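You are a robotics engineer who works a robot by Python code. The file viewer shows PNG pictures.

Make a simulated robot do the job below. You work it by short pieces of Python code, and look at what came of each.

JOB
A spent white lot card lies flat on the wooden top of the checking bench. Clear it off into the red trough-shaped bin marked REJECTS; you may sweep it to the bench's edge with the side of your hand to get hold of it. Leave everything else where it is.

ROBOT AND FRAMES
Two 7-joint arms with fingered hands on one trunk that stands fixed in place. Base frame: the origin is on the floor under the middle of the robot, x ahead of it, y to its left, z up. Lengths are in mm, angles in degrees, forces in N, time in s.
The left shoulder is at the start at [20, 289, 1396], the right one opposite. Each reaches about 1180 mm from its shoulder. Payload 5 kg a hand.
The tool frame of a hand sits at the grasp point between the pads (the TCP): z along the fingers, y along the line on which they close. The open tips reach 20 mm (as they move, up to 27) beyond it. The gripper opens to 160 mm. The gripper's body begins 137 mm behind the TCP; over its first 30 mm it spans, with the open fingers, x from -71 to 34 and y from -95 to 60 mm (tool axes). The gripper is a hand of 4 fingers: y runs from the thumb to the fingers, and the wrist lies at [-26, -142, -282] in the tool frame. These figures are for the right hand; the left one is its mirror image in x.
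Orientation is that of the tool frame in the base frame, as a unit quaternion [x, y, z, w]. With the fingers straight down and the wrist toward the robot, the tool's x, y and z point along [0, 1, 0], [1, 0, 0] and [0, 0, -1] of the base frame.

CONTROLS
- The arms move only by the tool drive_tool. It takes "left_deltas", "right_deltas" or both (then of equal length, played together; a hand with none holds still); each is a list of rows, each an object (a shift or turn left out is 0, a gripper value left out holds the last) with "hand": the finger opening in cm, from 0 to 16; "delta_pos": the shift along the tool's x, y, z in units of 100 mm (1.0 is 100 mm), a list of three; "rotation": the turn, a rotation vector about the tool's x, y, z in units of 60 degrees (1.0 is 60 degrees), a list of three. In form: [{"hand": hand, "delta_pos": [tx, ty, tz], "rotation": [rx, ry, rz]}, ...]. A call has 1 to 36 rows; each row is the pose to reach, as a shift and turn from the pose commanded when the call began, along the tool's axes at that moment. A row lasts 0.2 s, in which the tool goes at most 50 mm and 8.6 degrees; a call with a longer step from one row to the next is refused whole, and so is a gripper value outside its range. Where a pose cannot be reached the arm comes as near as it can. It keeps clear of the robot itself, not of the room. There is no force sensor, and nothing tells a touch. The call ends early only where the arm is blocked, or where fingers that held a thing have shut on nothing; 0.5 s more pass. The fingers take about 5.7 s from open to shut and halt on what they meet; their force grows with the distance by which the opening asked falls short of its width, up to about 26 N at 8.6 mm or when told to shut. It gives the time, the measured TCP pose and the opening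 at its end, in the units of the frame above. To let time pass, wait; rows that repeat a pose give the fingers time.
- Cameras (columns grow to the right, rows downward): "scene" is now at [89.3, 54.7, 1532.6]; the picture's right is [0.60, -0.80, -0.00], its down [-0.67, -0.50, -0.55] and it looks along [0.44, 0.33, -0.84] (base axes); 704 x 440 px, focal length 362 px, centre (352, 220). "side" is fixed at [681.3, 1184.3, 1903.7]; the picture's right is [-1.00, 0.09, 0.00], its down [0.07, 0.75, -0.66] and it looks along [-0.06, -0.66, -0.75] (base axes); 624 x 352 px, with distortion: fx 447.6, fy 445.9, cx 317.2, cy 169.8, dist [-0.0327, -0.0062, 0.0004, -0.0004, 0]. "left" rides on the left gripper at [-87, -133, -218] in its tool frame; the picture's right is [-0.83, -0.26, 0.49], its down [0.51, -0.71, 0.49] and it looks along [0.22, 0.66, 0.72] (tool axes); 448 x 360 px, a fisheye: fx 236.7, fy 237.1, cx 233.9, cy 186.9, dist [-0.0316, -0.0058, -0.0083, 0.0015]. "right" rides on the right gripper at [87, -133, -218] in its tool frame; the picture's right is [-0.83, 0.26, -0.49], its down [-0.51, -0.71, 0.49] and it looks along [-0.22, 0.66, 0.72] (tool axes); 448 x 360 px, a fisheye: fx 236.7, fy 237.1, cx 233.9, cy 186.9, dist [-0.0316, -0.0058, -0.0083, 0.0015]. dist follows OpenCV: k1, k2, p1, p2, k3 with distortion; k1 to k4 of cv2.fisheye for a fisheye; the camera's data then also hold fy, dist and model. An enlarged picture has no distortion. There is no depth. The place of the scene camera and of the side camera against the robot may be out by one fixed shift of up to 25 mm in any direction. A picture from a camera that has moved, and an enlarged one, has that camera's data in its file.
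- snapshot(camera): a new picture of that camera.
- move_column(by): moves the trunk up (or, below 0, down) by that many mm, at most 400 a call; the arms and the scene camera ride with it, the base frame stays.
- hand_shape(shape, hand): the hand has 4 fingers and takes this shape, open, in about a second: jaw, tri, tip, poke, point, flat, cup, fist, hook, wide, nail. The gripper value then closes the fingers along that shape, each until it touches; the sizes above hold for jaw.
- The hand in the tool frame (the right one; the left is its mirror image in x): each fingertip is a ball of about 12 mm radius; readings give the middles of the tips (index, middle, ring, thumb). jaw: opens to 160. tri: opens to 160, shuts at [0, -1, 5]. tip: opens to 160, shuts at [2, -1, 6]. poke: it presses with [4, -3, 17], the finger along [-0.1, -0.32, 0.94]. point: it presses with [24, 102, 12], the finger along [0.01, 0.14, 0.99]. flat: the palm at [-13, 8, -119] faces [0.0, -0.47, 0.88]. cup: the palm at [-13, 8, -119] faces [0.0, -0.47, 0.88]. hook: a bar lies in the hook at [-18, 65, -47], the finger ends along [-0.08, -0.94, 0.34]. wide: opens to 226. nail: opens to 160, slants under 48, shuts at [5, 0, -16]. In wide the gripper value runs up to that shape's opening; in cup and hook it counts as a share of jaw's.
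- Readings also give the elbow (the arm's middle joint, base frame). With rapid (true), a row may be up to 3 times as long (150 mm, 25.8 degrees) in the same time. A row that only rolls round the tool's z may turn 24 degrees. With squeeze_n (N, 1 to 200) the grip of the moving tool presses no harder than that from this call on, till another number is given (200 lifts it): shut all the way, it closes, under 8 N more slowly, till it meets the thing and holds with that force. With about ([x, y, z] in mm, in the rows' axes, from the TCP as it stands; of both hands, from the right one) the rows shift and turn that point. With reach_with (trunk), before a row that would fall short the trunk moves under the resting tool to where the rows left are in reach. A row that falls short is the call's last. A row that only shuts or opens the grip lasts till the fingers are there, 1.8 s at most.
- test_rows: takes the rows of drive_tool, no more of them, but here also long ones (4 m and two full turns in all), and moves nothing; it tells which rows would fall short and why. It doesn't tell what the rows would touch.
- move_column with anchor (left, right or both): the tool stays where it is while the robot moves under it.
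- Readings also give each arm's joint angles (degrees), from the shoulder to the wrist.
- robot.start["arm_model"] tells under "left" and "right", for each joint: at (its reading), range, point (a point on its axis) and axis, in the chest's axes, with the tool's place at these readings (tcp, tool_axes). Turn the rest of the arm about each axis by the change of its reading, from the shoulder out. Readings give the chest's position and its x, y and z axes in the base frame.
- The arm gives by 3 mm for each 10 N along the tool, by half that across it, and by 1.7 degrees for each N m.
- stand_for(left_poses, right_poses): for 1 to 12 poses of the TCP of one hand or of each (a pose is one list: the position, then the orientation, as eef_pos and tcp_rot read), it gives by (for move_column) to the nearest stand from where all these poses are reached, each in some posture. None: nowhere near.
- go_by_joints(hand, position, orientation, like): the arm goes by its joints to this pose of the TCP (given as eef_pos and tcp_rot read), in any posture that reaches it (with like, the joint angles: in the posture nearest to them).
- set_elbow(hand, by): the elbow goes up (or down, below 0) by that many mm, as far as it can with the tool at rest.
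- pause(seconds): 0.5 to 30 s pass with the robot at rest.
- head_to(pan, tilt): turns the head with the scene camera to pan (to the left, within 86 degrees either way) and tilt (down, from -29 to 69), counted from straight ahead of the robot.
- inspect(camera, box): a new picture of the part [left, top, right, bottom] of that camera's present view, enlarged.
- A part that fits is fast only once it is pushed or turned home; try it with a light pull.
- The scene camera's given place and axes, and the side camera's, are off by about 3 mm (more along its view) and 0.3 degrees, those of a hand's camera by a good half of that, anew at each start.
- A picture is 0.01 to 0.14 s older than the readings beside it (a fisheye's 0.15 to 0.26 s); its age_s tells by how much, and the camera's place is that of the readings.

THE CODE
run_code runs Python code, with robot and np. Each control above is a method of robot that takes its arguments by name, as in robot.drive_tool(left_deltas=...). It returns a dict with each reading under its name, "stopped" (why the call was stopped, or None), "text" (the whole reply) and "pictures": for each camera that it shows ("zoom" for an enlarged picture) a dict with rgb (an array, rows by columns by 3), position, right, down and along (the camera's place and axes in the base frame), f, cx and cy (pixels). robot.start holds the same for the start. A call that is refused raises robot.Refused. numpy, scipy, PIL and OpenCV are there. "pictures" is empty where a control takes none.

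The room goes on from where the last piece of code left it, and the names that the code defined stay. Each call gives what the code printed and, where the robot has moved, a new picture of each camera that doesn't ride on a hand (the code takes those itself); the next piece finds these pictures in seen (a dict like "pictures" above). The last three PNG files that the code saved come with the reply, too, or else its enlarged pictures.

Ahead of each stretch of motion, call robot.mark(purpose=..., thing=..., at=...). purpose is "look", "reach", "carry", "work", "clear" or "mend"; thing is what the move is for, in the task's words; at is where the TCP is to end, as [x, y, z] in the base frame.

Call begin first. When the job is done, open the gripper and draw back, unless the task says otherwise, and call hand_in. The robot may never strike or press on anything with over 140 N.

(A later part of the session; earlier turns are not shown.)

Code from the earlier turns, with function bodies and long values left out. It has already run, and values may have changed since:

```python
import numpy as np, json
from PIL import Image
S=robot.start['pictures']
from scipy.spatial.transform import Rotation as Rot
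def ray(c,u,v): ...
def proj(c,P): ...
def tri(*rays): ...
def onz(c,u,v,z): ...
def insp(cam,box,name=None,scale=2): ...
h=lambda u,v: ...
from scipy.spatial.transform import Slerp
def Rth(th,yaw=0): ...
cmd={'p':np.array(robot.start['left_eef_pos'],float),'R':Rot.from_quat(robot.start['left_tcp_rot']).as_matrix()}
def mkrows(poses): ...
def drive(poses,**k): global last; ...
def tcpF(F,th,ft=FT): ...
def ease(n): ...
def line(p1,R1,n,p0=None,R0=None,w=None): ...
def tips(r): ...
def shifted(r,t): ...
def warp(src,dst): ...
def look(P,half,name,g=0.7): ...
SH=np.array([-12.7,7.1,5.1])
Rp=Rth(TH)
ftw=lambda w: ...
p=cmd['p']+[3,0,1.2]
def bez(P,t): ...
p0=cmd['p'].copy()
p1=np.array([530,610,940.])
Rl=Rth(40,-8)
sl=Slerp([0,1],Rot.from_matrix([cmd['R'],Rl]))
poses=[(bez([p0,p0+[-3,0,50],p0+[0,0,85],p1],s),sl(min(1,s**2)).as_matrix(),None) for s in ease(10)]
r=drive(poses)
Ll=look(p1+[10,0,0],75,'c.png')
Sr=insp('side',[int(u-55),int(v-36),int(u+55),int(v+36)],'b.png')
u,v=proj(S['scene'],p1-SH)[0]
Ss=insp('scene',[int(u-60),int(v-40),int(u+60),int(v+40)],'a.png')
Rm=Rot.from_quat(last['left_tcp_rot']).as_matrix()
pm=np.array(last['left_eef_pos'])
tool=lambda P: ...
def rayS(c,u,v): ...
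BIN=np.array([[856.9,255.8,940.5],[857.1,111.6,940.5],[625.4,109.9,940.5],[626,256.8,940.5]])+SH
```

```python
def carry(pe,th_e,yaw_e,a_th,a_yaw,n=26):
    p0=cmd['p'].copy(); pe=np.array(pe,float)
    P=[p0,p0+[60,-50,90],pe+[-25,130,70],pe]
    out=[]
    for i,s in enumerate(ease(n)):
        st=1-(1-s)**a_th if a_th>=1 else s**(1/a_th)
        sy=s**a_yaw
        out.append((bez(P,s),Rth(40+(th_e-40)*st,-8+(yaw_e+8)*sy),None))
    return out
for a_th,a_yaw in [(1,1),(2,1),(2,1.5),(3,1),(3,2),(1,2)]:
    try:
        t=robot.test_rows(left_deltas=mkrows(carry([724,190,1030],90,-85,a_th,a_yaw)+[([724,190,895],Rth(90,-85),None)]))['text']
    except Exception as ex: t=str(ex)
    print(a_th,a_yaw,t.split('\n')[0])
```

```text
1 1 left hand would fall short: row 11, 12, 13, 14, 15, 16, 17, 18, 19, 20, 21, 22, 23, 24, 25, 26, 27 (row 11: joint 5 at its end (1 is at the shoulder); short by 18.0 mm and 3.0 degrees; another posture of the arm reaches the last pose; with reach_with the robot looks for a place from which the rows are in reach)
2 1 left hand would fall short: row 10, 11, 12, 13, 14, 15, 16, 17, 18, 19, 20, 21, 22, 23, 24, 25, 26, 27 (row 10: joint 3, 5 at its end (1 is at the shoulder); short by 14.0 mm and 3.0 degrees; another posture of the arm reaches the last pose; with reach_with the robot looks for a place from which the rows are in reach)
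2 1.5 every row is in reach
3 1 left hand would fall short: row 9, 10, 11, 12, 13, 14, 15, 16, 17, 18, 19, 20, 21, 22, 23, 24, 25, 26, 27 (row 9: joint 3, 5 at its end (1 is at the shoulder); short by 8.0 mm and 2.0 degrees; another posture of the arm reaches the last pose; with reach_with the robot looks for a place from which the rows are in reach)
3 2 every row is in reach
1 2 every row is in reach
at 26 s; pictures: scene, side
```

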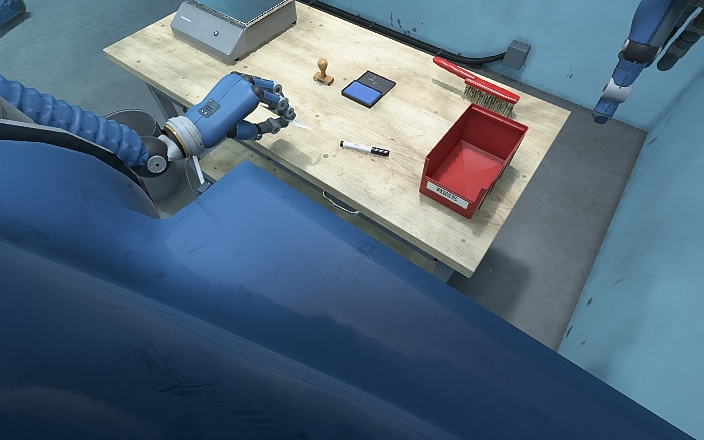

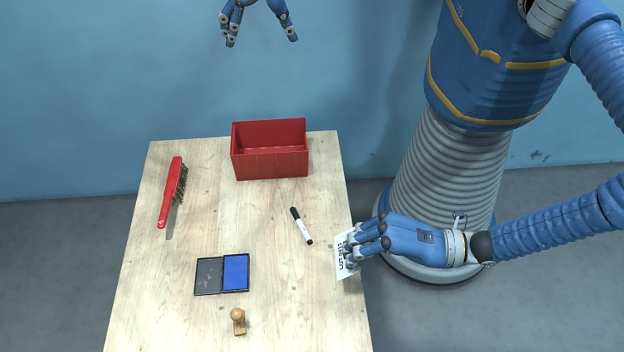

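```python
def on_toolx(c,u,v,x):
    o,d=rayS(c,u,v); o=tool(o); d=Rm.T@d; return o+d*(x-o[0])/d[0]
print('midPIP',on_toolx(Ss,657,153,3),'midDIP',on_toolx(Ss,738,280,5))
parts={'thTip':(-12,4,13),'thIP':(-28.7,-24.8,15),'thMCP':(-50,-74,21),'iPIP':(38,-53,15)}
m=on_toolx(Ss,657,153,3); parts['mPIP']=(m[1],m[2],16)
m=on_toolx(Ss,738,280,5); parts['mDIP']=(m[1],m[2],14)
for th in (90,98):
    R=Rth(th,-90); print(th)
    for k,(y,z,rad) in parts.items():
        q=R@[0,y,z]; print(' ',k,'y %.0f..%.0f  h %.0f'%(q[1]-rad,q[1]+rad,q[2]))
for a_th,a_yaw in [(2,2),(2.5,2),(2.5,2.4),(2.5,1.6)]:
    P=carry([724,200,1030],97,-88,a_th,a_yaw,28)
    print(a_th,a_yaw,max(np.degrees(Rot.from_matrix(a[1].T@b[1]).magnitude()) for a,b in zip(P,P[1:])),max(np.linalg.norm(a[0]-b[0]) for a,b in zip(P,P[1:])),
      robot.test_rows(left_deltas=mkrows(P+[([724,200,912],Rth(97,-88),None),([715,225,1050],Rth(97,-88),None)]))['text'].split('\n')[0])
```

```text
midPIP [  3.   58.  -49.2] midDIP [  5.   36.  -11.2]
90
  thTip y -1..25  h -4
  thIP y 14..44  h 25
  thMCP y 29..71  h 74
  iPIP y -53..-23  h 53
  mPIP y -74..-42  h 49
  mDIP y -50..-22  h 11
98
  thTip y -1..25  h -2
  thIP y 10..40  h 29
  thMCP y 18..60  h 80
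  iPIP y -60..-30  h 47
  mPIP y -80..-48  h 41
  mDIP y -51..-23  h 6
2 2 6.0109609895886775 30.531900873619016 every row is in reach
2.5 2 5.894211270834703 30.531900873619016 every row is in reach
2.5 2.4 6.331705214786922 30.531900873619016 every row is in reach
2.5 1.6 5.541817735177643 30.531900873619016 every row is in reach
at 26 s; pictures: scene, side
```

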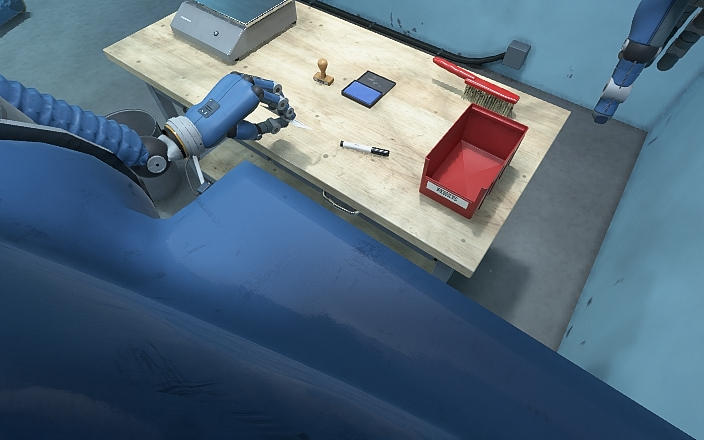

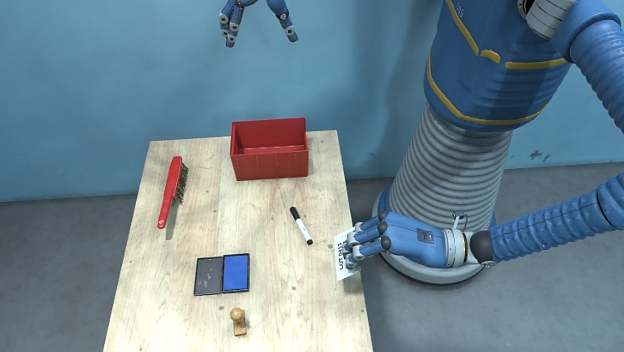

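```python
robot.mark(purpose='carry',thing='white lot card',at=[724.,206.,917.])
P=carry([724,206,1025],97,-88,2.5,2.2,26)
t=robot.test_rows(left_deltas=mkrows(P))['text'];print(t)
if t.startswith('every row'):
    r=drive(P)
    print(tips(r))
    Lm=look([724,195,950],100,'c.png')
    St=insp('side',[200,75,350,185],'b.png')
    Su=insp('scene',[400,60,600,230],'a.png')
```

```text
every row is in reach
left fingertips at the last pose, as now bent (base frame): [[713.0, 196.0, 1019.0], [742.0, 199.0, 1020.0], [771.0, 201.0, 1026.0], [722.0, 218.0, 1024.0]]
stopped: None cmd [ 724.  206. 1025.]
t: 34.4
left_eef_pos: [722.8, 205.0, 1026.0]
left_tcp_rot: [0.998, 0.019, -0.001, -0.061]
left_gripper_width: 0.0
left_shape: jaw
left_fingertips: [[-9.8, 10.4, 5.7], [18.7, 8.2, 5.5], [48.4, 6.0, -0.3], [-0.1, -12.7, 3.4]]
left_joint angles: [100.7, 35.3, 62.7, 76.8, -48.2, -54.7, -63.7]
left_elbow: [396.3, 521.4, 1450.4]
left joints allow a turn about the tool's z of: [80.0, -40.0]
trunk travel left (down, up): [-398.0, 292.0]
chest position: [12.7, 2.8, 1395.5]
chest axes: [[1.0, 0.0, -0.0089], [0.0, 1.0, -0.0017], [0.0089, 0.0017, 1.0]]
head pan, tilt: [36.6, 56.4]
[[ 713.4  195.  1019.1]
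 [ 741.8  198.2 1019.5]
 [ 771.4  200.9 1025.6]
 [ 722.2  218.  1024.2]]
at 34 s; pictures: scene, side, c.png, b.png, a.png
```

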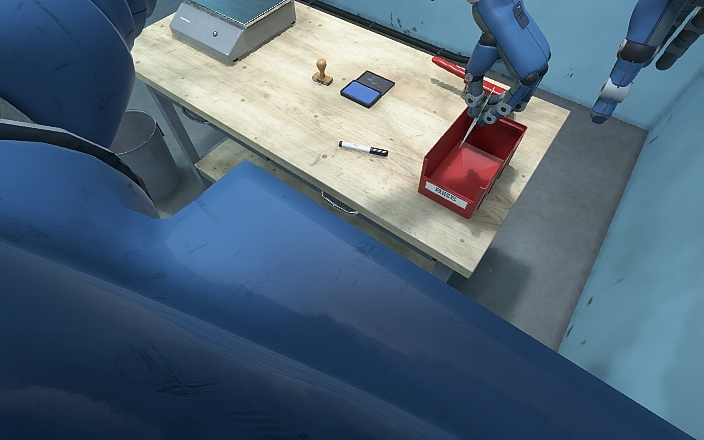

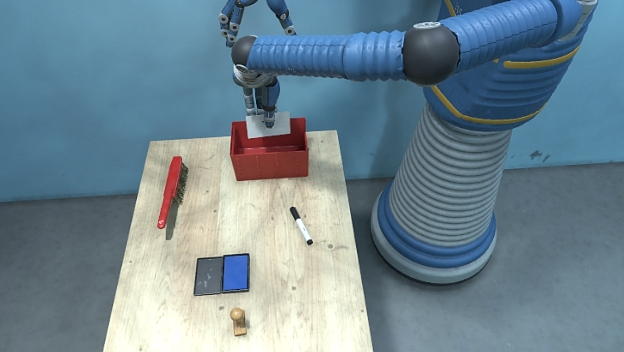

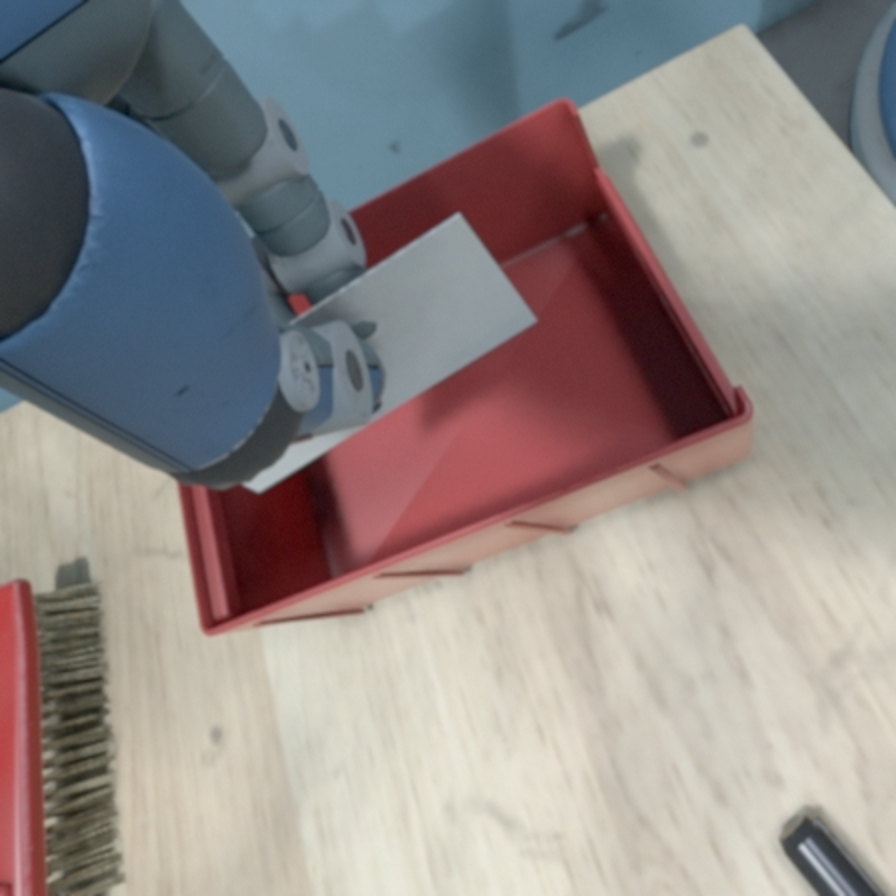

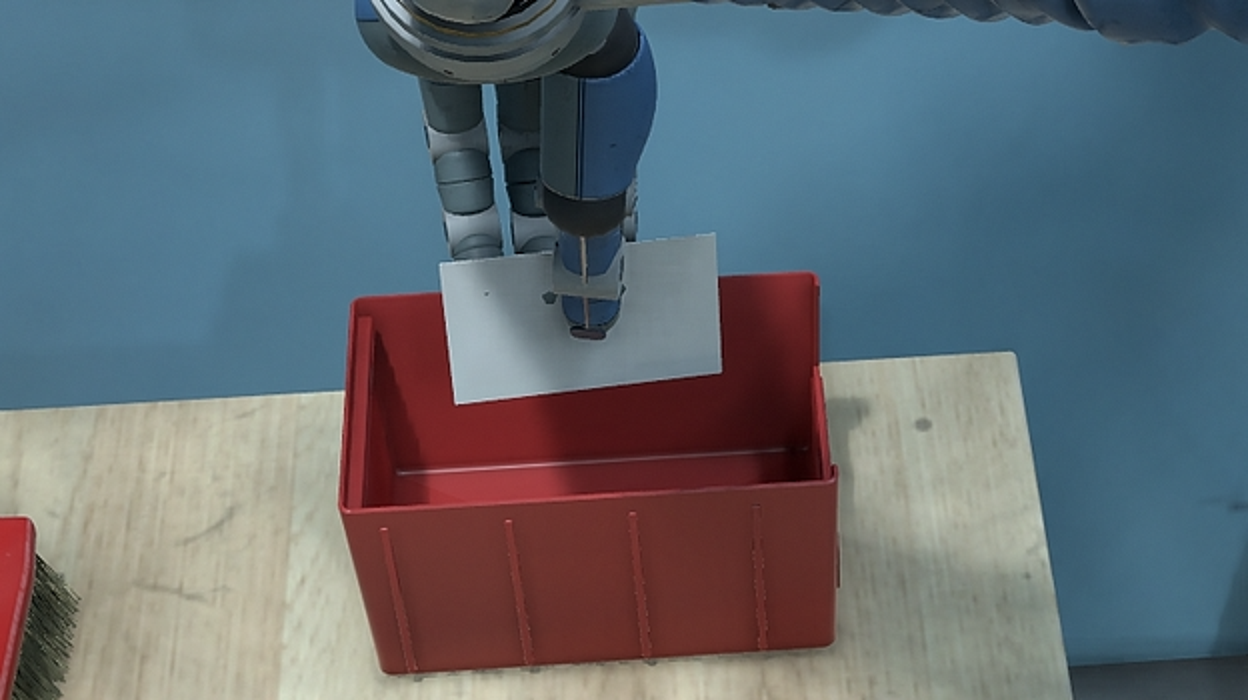

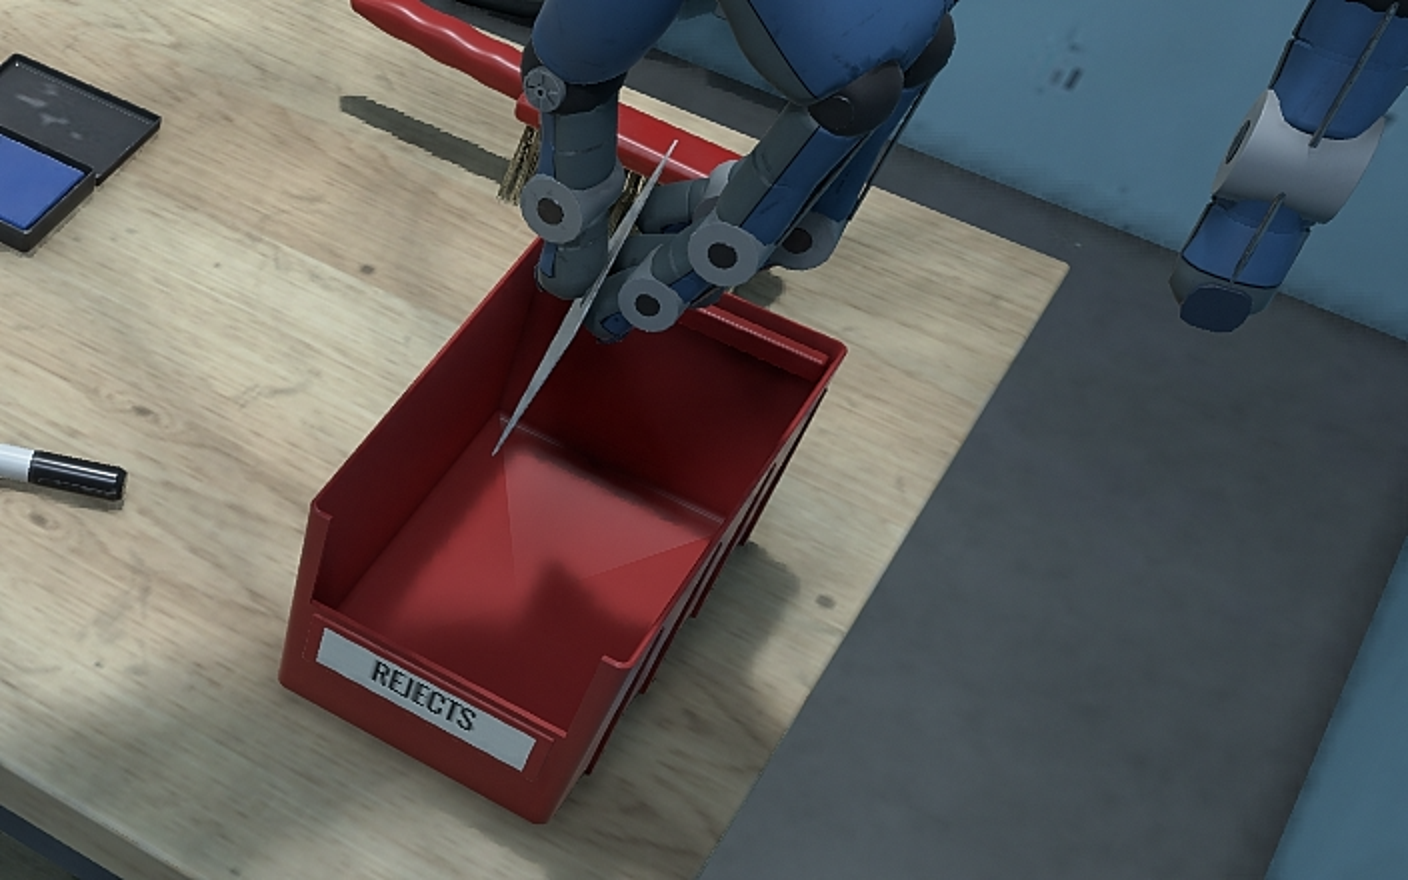

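```python
Q=np.array([onz(Lm,*h(*p_),947) for p_ in [(205,634),(754,413),(569,98)]]);print(Q)
P=line([724,206.5,917],cmd['R'],8)
t=robot.test_rows(left_deltas=mkrows(P))['text'];print(t)
if t.startswith('every row') and abs(Q[0,1]-264)<6 and abs(Q[2,1]-117)<7:
    r=drive(P)
    if r['stopped'] is None:
        robot.mark(purpose='clear',thing='white lot card',at=[700.,250.,1090.])
        r=drive([(cmd['p'],cmd['R'],15)])
        print(tips(r))
    Ln=look([724,195,870],100,'c.png')
    Sv=insp('scene',[400,90,580,230],'a.png')
```

```text
[[846.3 260.5 947. ]
 [614.5 262.4 947. ]
 [612.4 116.9 947. ]]
every row is in reach
left fingertips at the last pose, as now bent (base frame): [[713.0, 196.0, 911.0], [742.0, 199.0, 911.0], [771.0, 201.0, 918.0], [722.0, 219.0, 916.0]]
stopped: None cmd [724.  206.5 917. ]
t: 36.5
left_eef_pos: [723.1, 205.8, 917.9]
left_tcp_rot: [0.998, 0.016, -0.003, -0.059]
left_gripper_width: 0.0
left_shape: jaw
left_fingertips: [[-9.8, 10.4, 5.7], [18.7, 8.2, 5.5], [48.4, 6.0, -0.3], [-0.1, -12.7, 3.4]]
left_joint angles: [92.1, 33.0, 61.8, 72.0, -48.2, -49.5, -69.3]
left_elbow: [410.3, 509.1, 1392.5]
left joints allow a turn about the tool's z of: [60.0, -30.0]
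trunk travel left (down, up): [-398.0, 292.0]
chest position: [11.5, 2.8, 1392.7]
chest axes: [[1.0, 0.0, -0.0088], [0.0, 1.0, -0.0018], [0.0088, 0.0018, 1.0]]
head pan, tilt: [36.6, 56.4]
stopped: None cmd [724.  206.5 917. ]
t: 37.8
left_eef_pos: [723.2, 205.9, 918.0]
left_tcp_rot: [0.998, 0.016, -0.002, -0.059]
left_gripper_width: 16.1
left_shape: jaw
left_fingertips: [[-10.0, 19.3, 5.8], [18.7, 18.9, 6.1], [47.5, 21.2, 0.3], [0.8, -20.5, 3.9]]
left_joint angles: [92.1, 33.1, 61.8, 72.1, -48.2, -49.4, -69.4]
left_elbow: [410.3, 509.1, 1392.5]
left joints allow a turn about the tool's z of: [60.0, -30.0]
trunk travel left (down, up): [-398.0, 292.0]
chest position: [11.5, 2.8, 1392.7]
chest axes: [[1.0, 0.0, -0.0088], [0.0, 1.0, -0.0018], [0.0088, 0.0018, 1.0]]
head pan, tilt: [36.6, 56.4]
[[713.8 187.1 910. ]
 [742.5 188.5 909.7]
 [771.3 186.4 915.1]
 [723.3 226.7 916.5]]
at 38 s; pictures: scene, side, c.png, a.png
```

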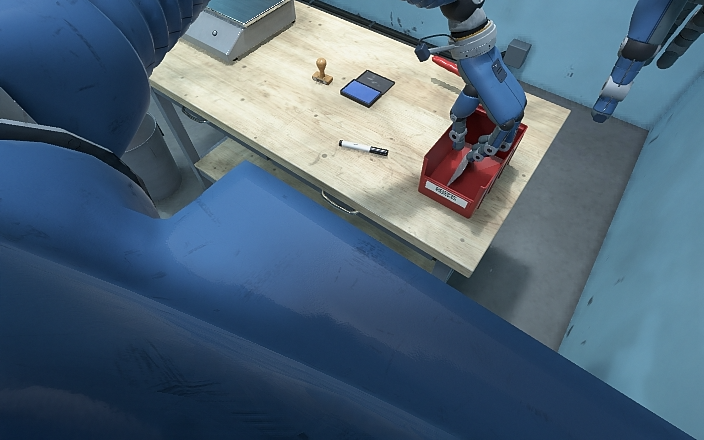

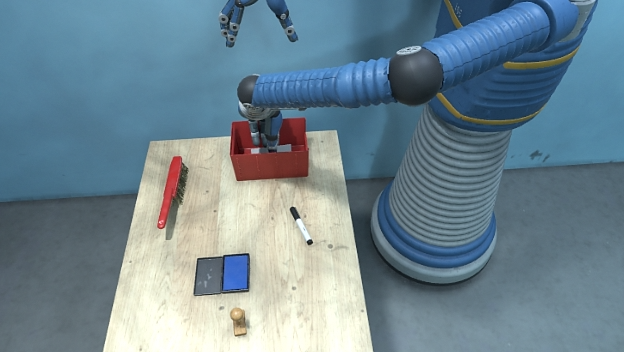

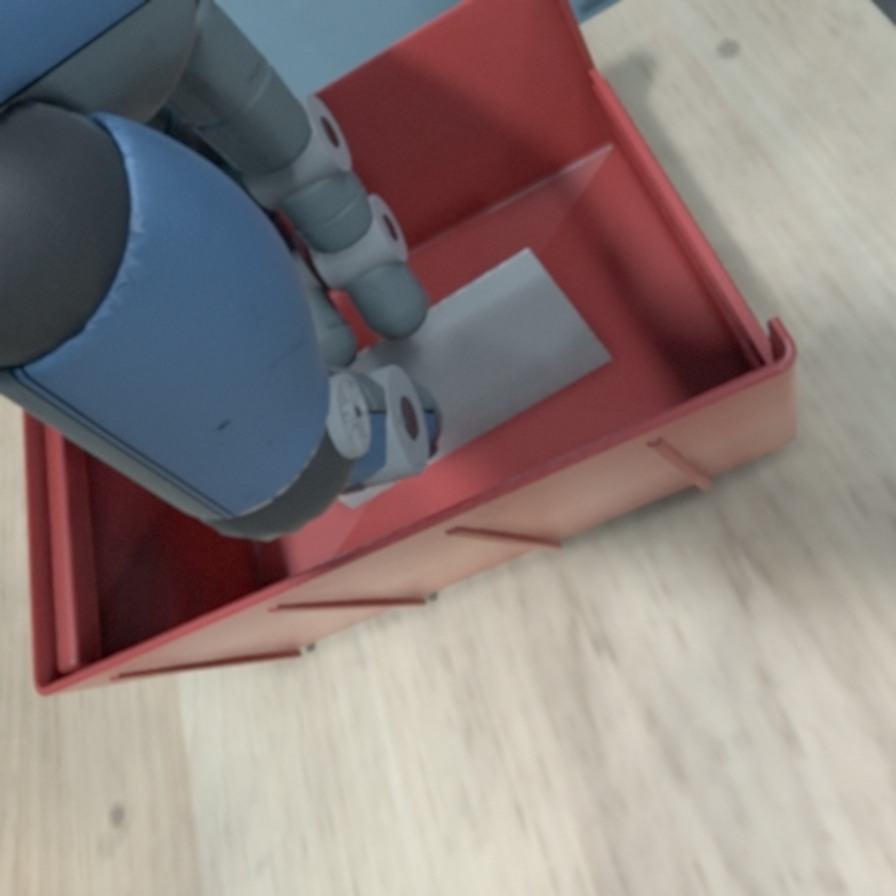

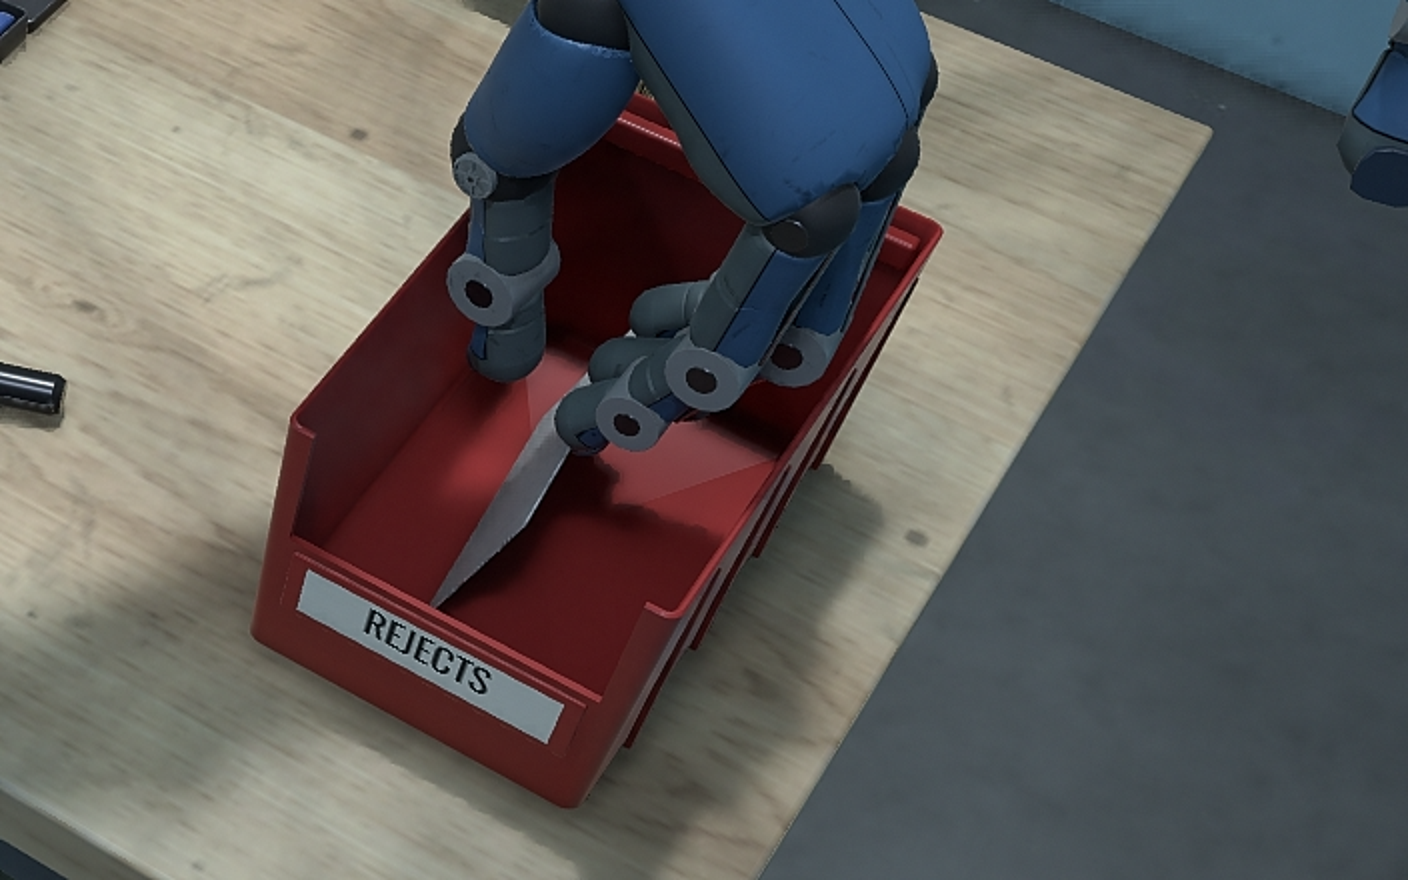

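```python
p0=cmd['p'].copy(); p1=np.array([695,280,1090.])
poses=[];w=15
for s in ease(14):
    q=bez([p0,p0+[0,0,80],p0+[0,0,140],p1],s)
    if q[2]>968: w+=5.5
    poses.append((q,cmd['R'],w))
t=robot.test_rows(left_deltas=mkrows(poses))['text'];print(t)
if t.startswith('every row'):
    robot.mark(purpose='clear',thing='white lot card',at=[float(v) for v in p1])
    r=drive(poses)
    Sw=insp('scene',[400,90,580,230],'a.png')
    a=robot.snapshot(camera='scene')['pictures']['scene']['rgb']
    Image.fromarray(np.vstack([S['scene']['rgb'][:290],a[:290]])).resize((1408,1160),Image.BICUBIC).save('b.png')
```

```text
every row is in reach
left fingertips at the last pose, as now bent (base frame): [[684.0, 261.0, 1083.0], [713.0, 262.0, 1083.0], [742.0, 260.0, 1088.0], [693.0, 301.0, 1090.0]]
stopped: None cmd [ 695.  280. 1090.]
t: 41.1
left_eef_pos: [693.8, 279.2, 1092.4]
left_tcp_rot: [0.998, 0.016, -0.002, -0.058]
left_gripper_width: 69.4
left_shape: jaw
left_fingertips: [[-10.6, 47.4, 5.8], [19.7, 47.3, 6.0], [47.9, 47.6, 0.9], [0.3, -47.4, 4.0]]
left_joint angles: [107.3, 44.5, 62.5, 82.6, -47.9, -61.0, -65.0]
left_elbow: [350.5, 579.1, 1483.7]
left joints allow a turn about the tool's z of: [120.0, -50.0]
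trunk travel left (down, up): [-398.0, 292.0]
chest position: [12.6, 2.0, 1393.5]
chest axes: [[1.0, -0.0001, -0.0085], [0.0, 1.0, -0.0024], [0.0085, 0.0024, 1.0]]
head pan, tilt: [36.6, 56.4]
at 41 s; pictures: scene, side, a.png, b.png
```

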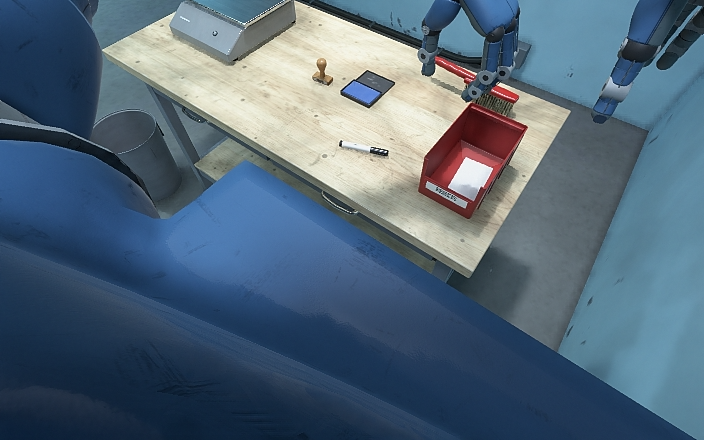

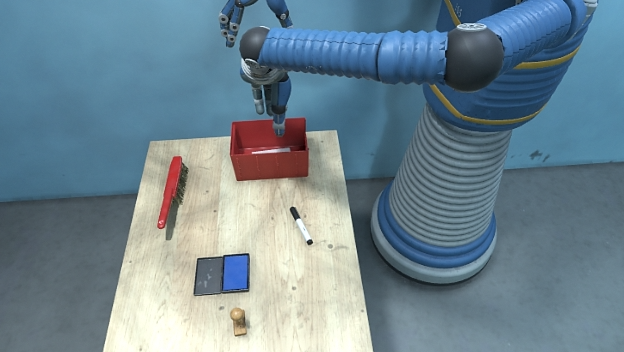

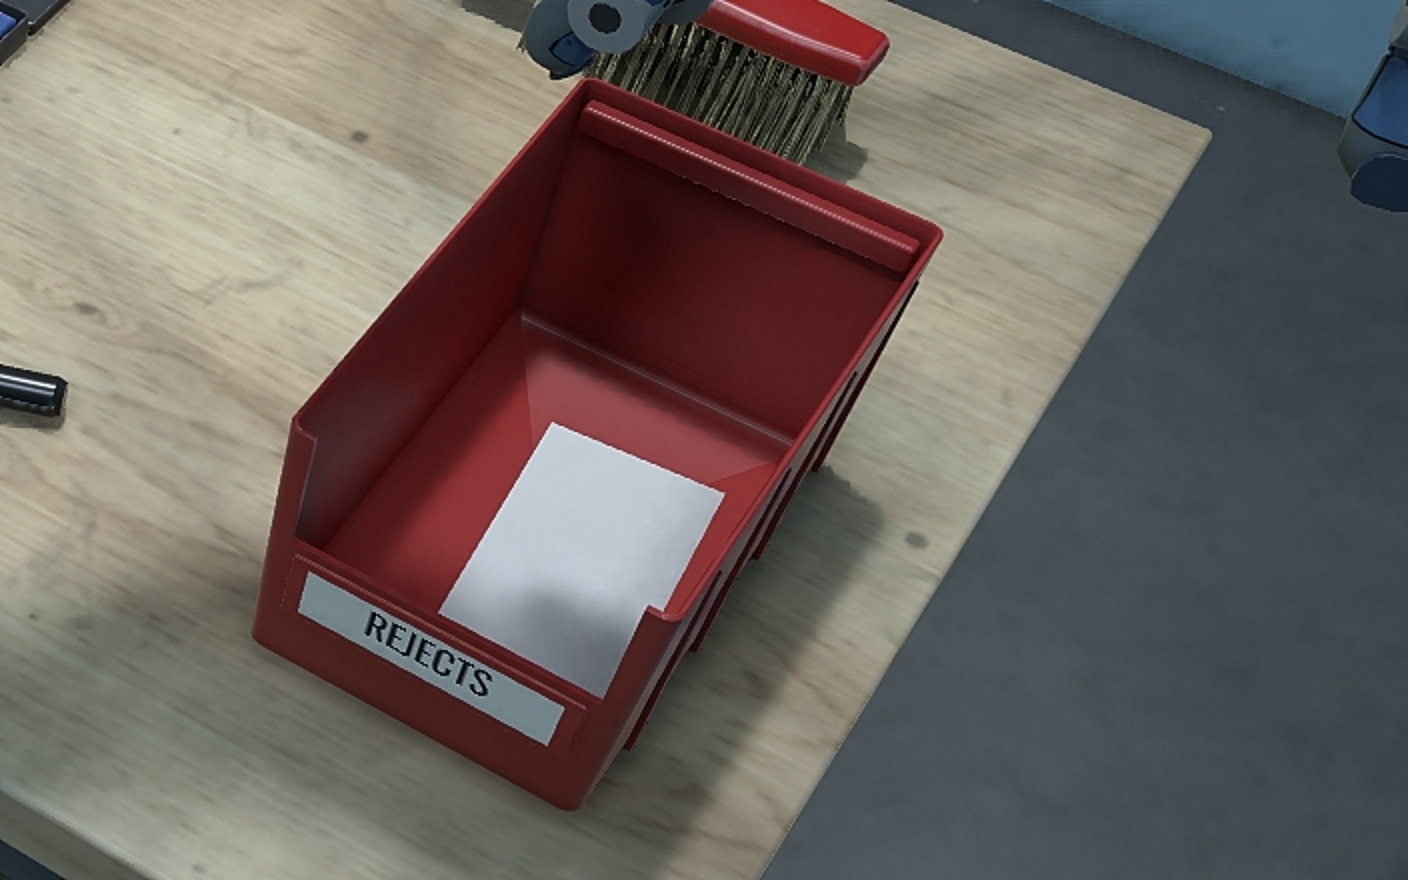

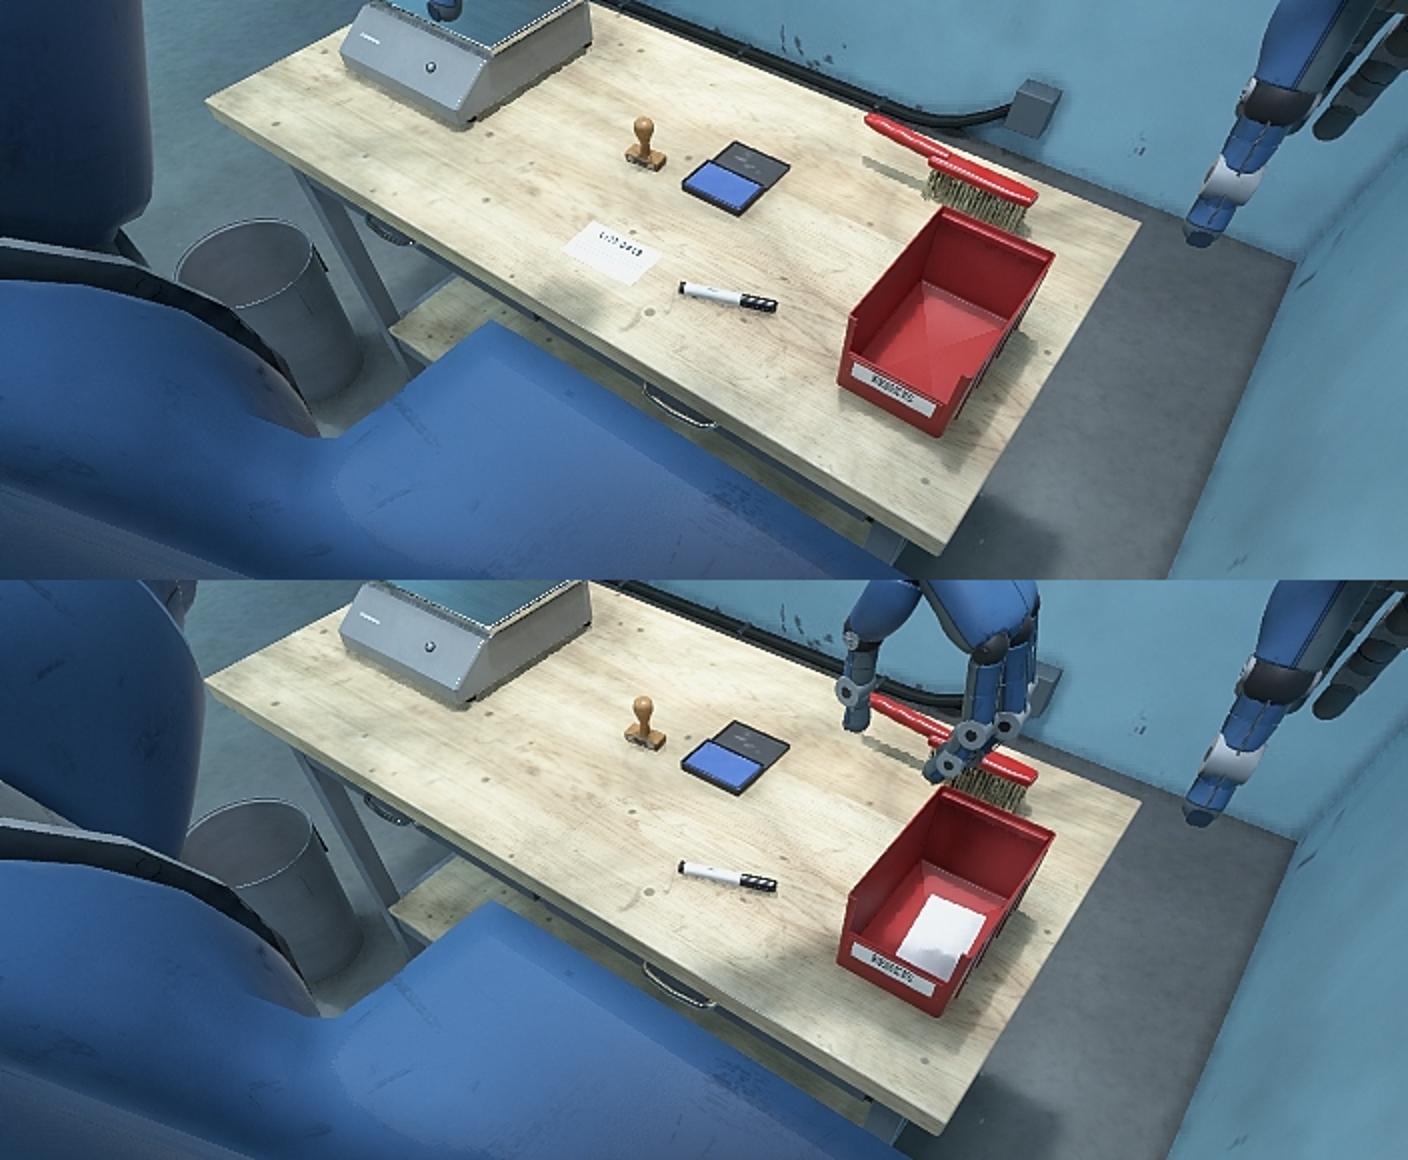

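Request:
hand_in()

```text
Handed in.
```

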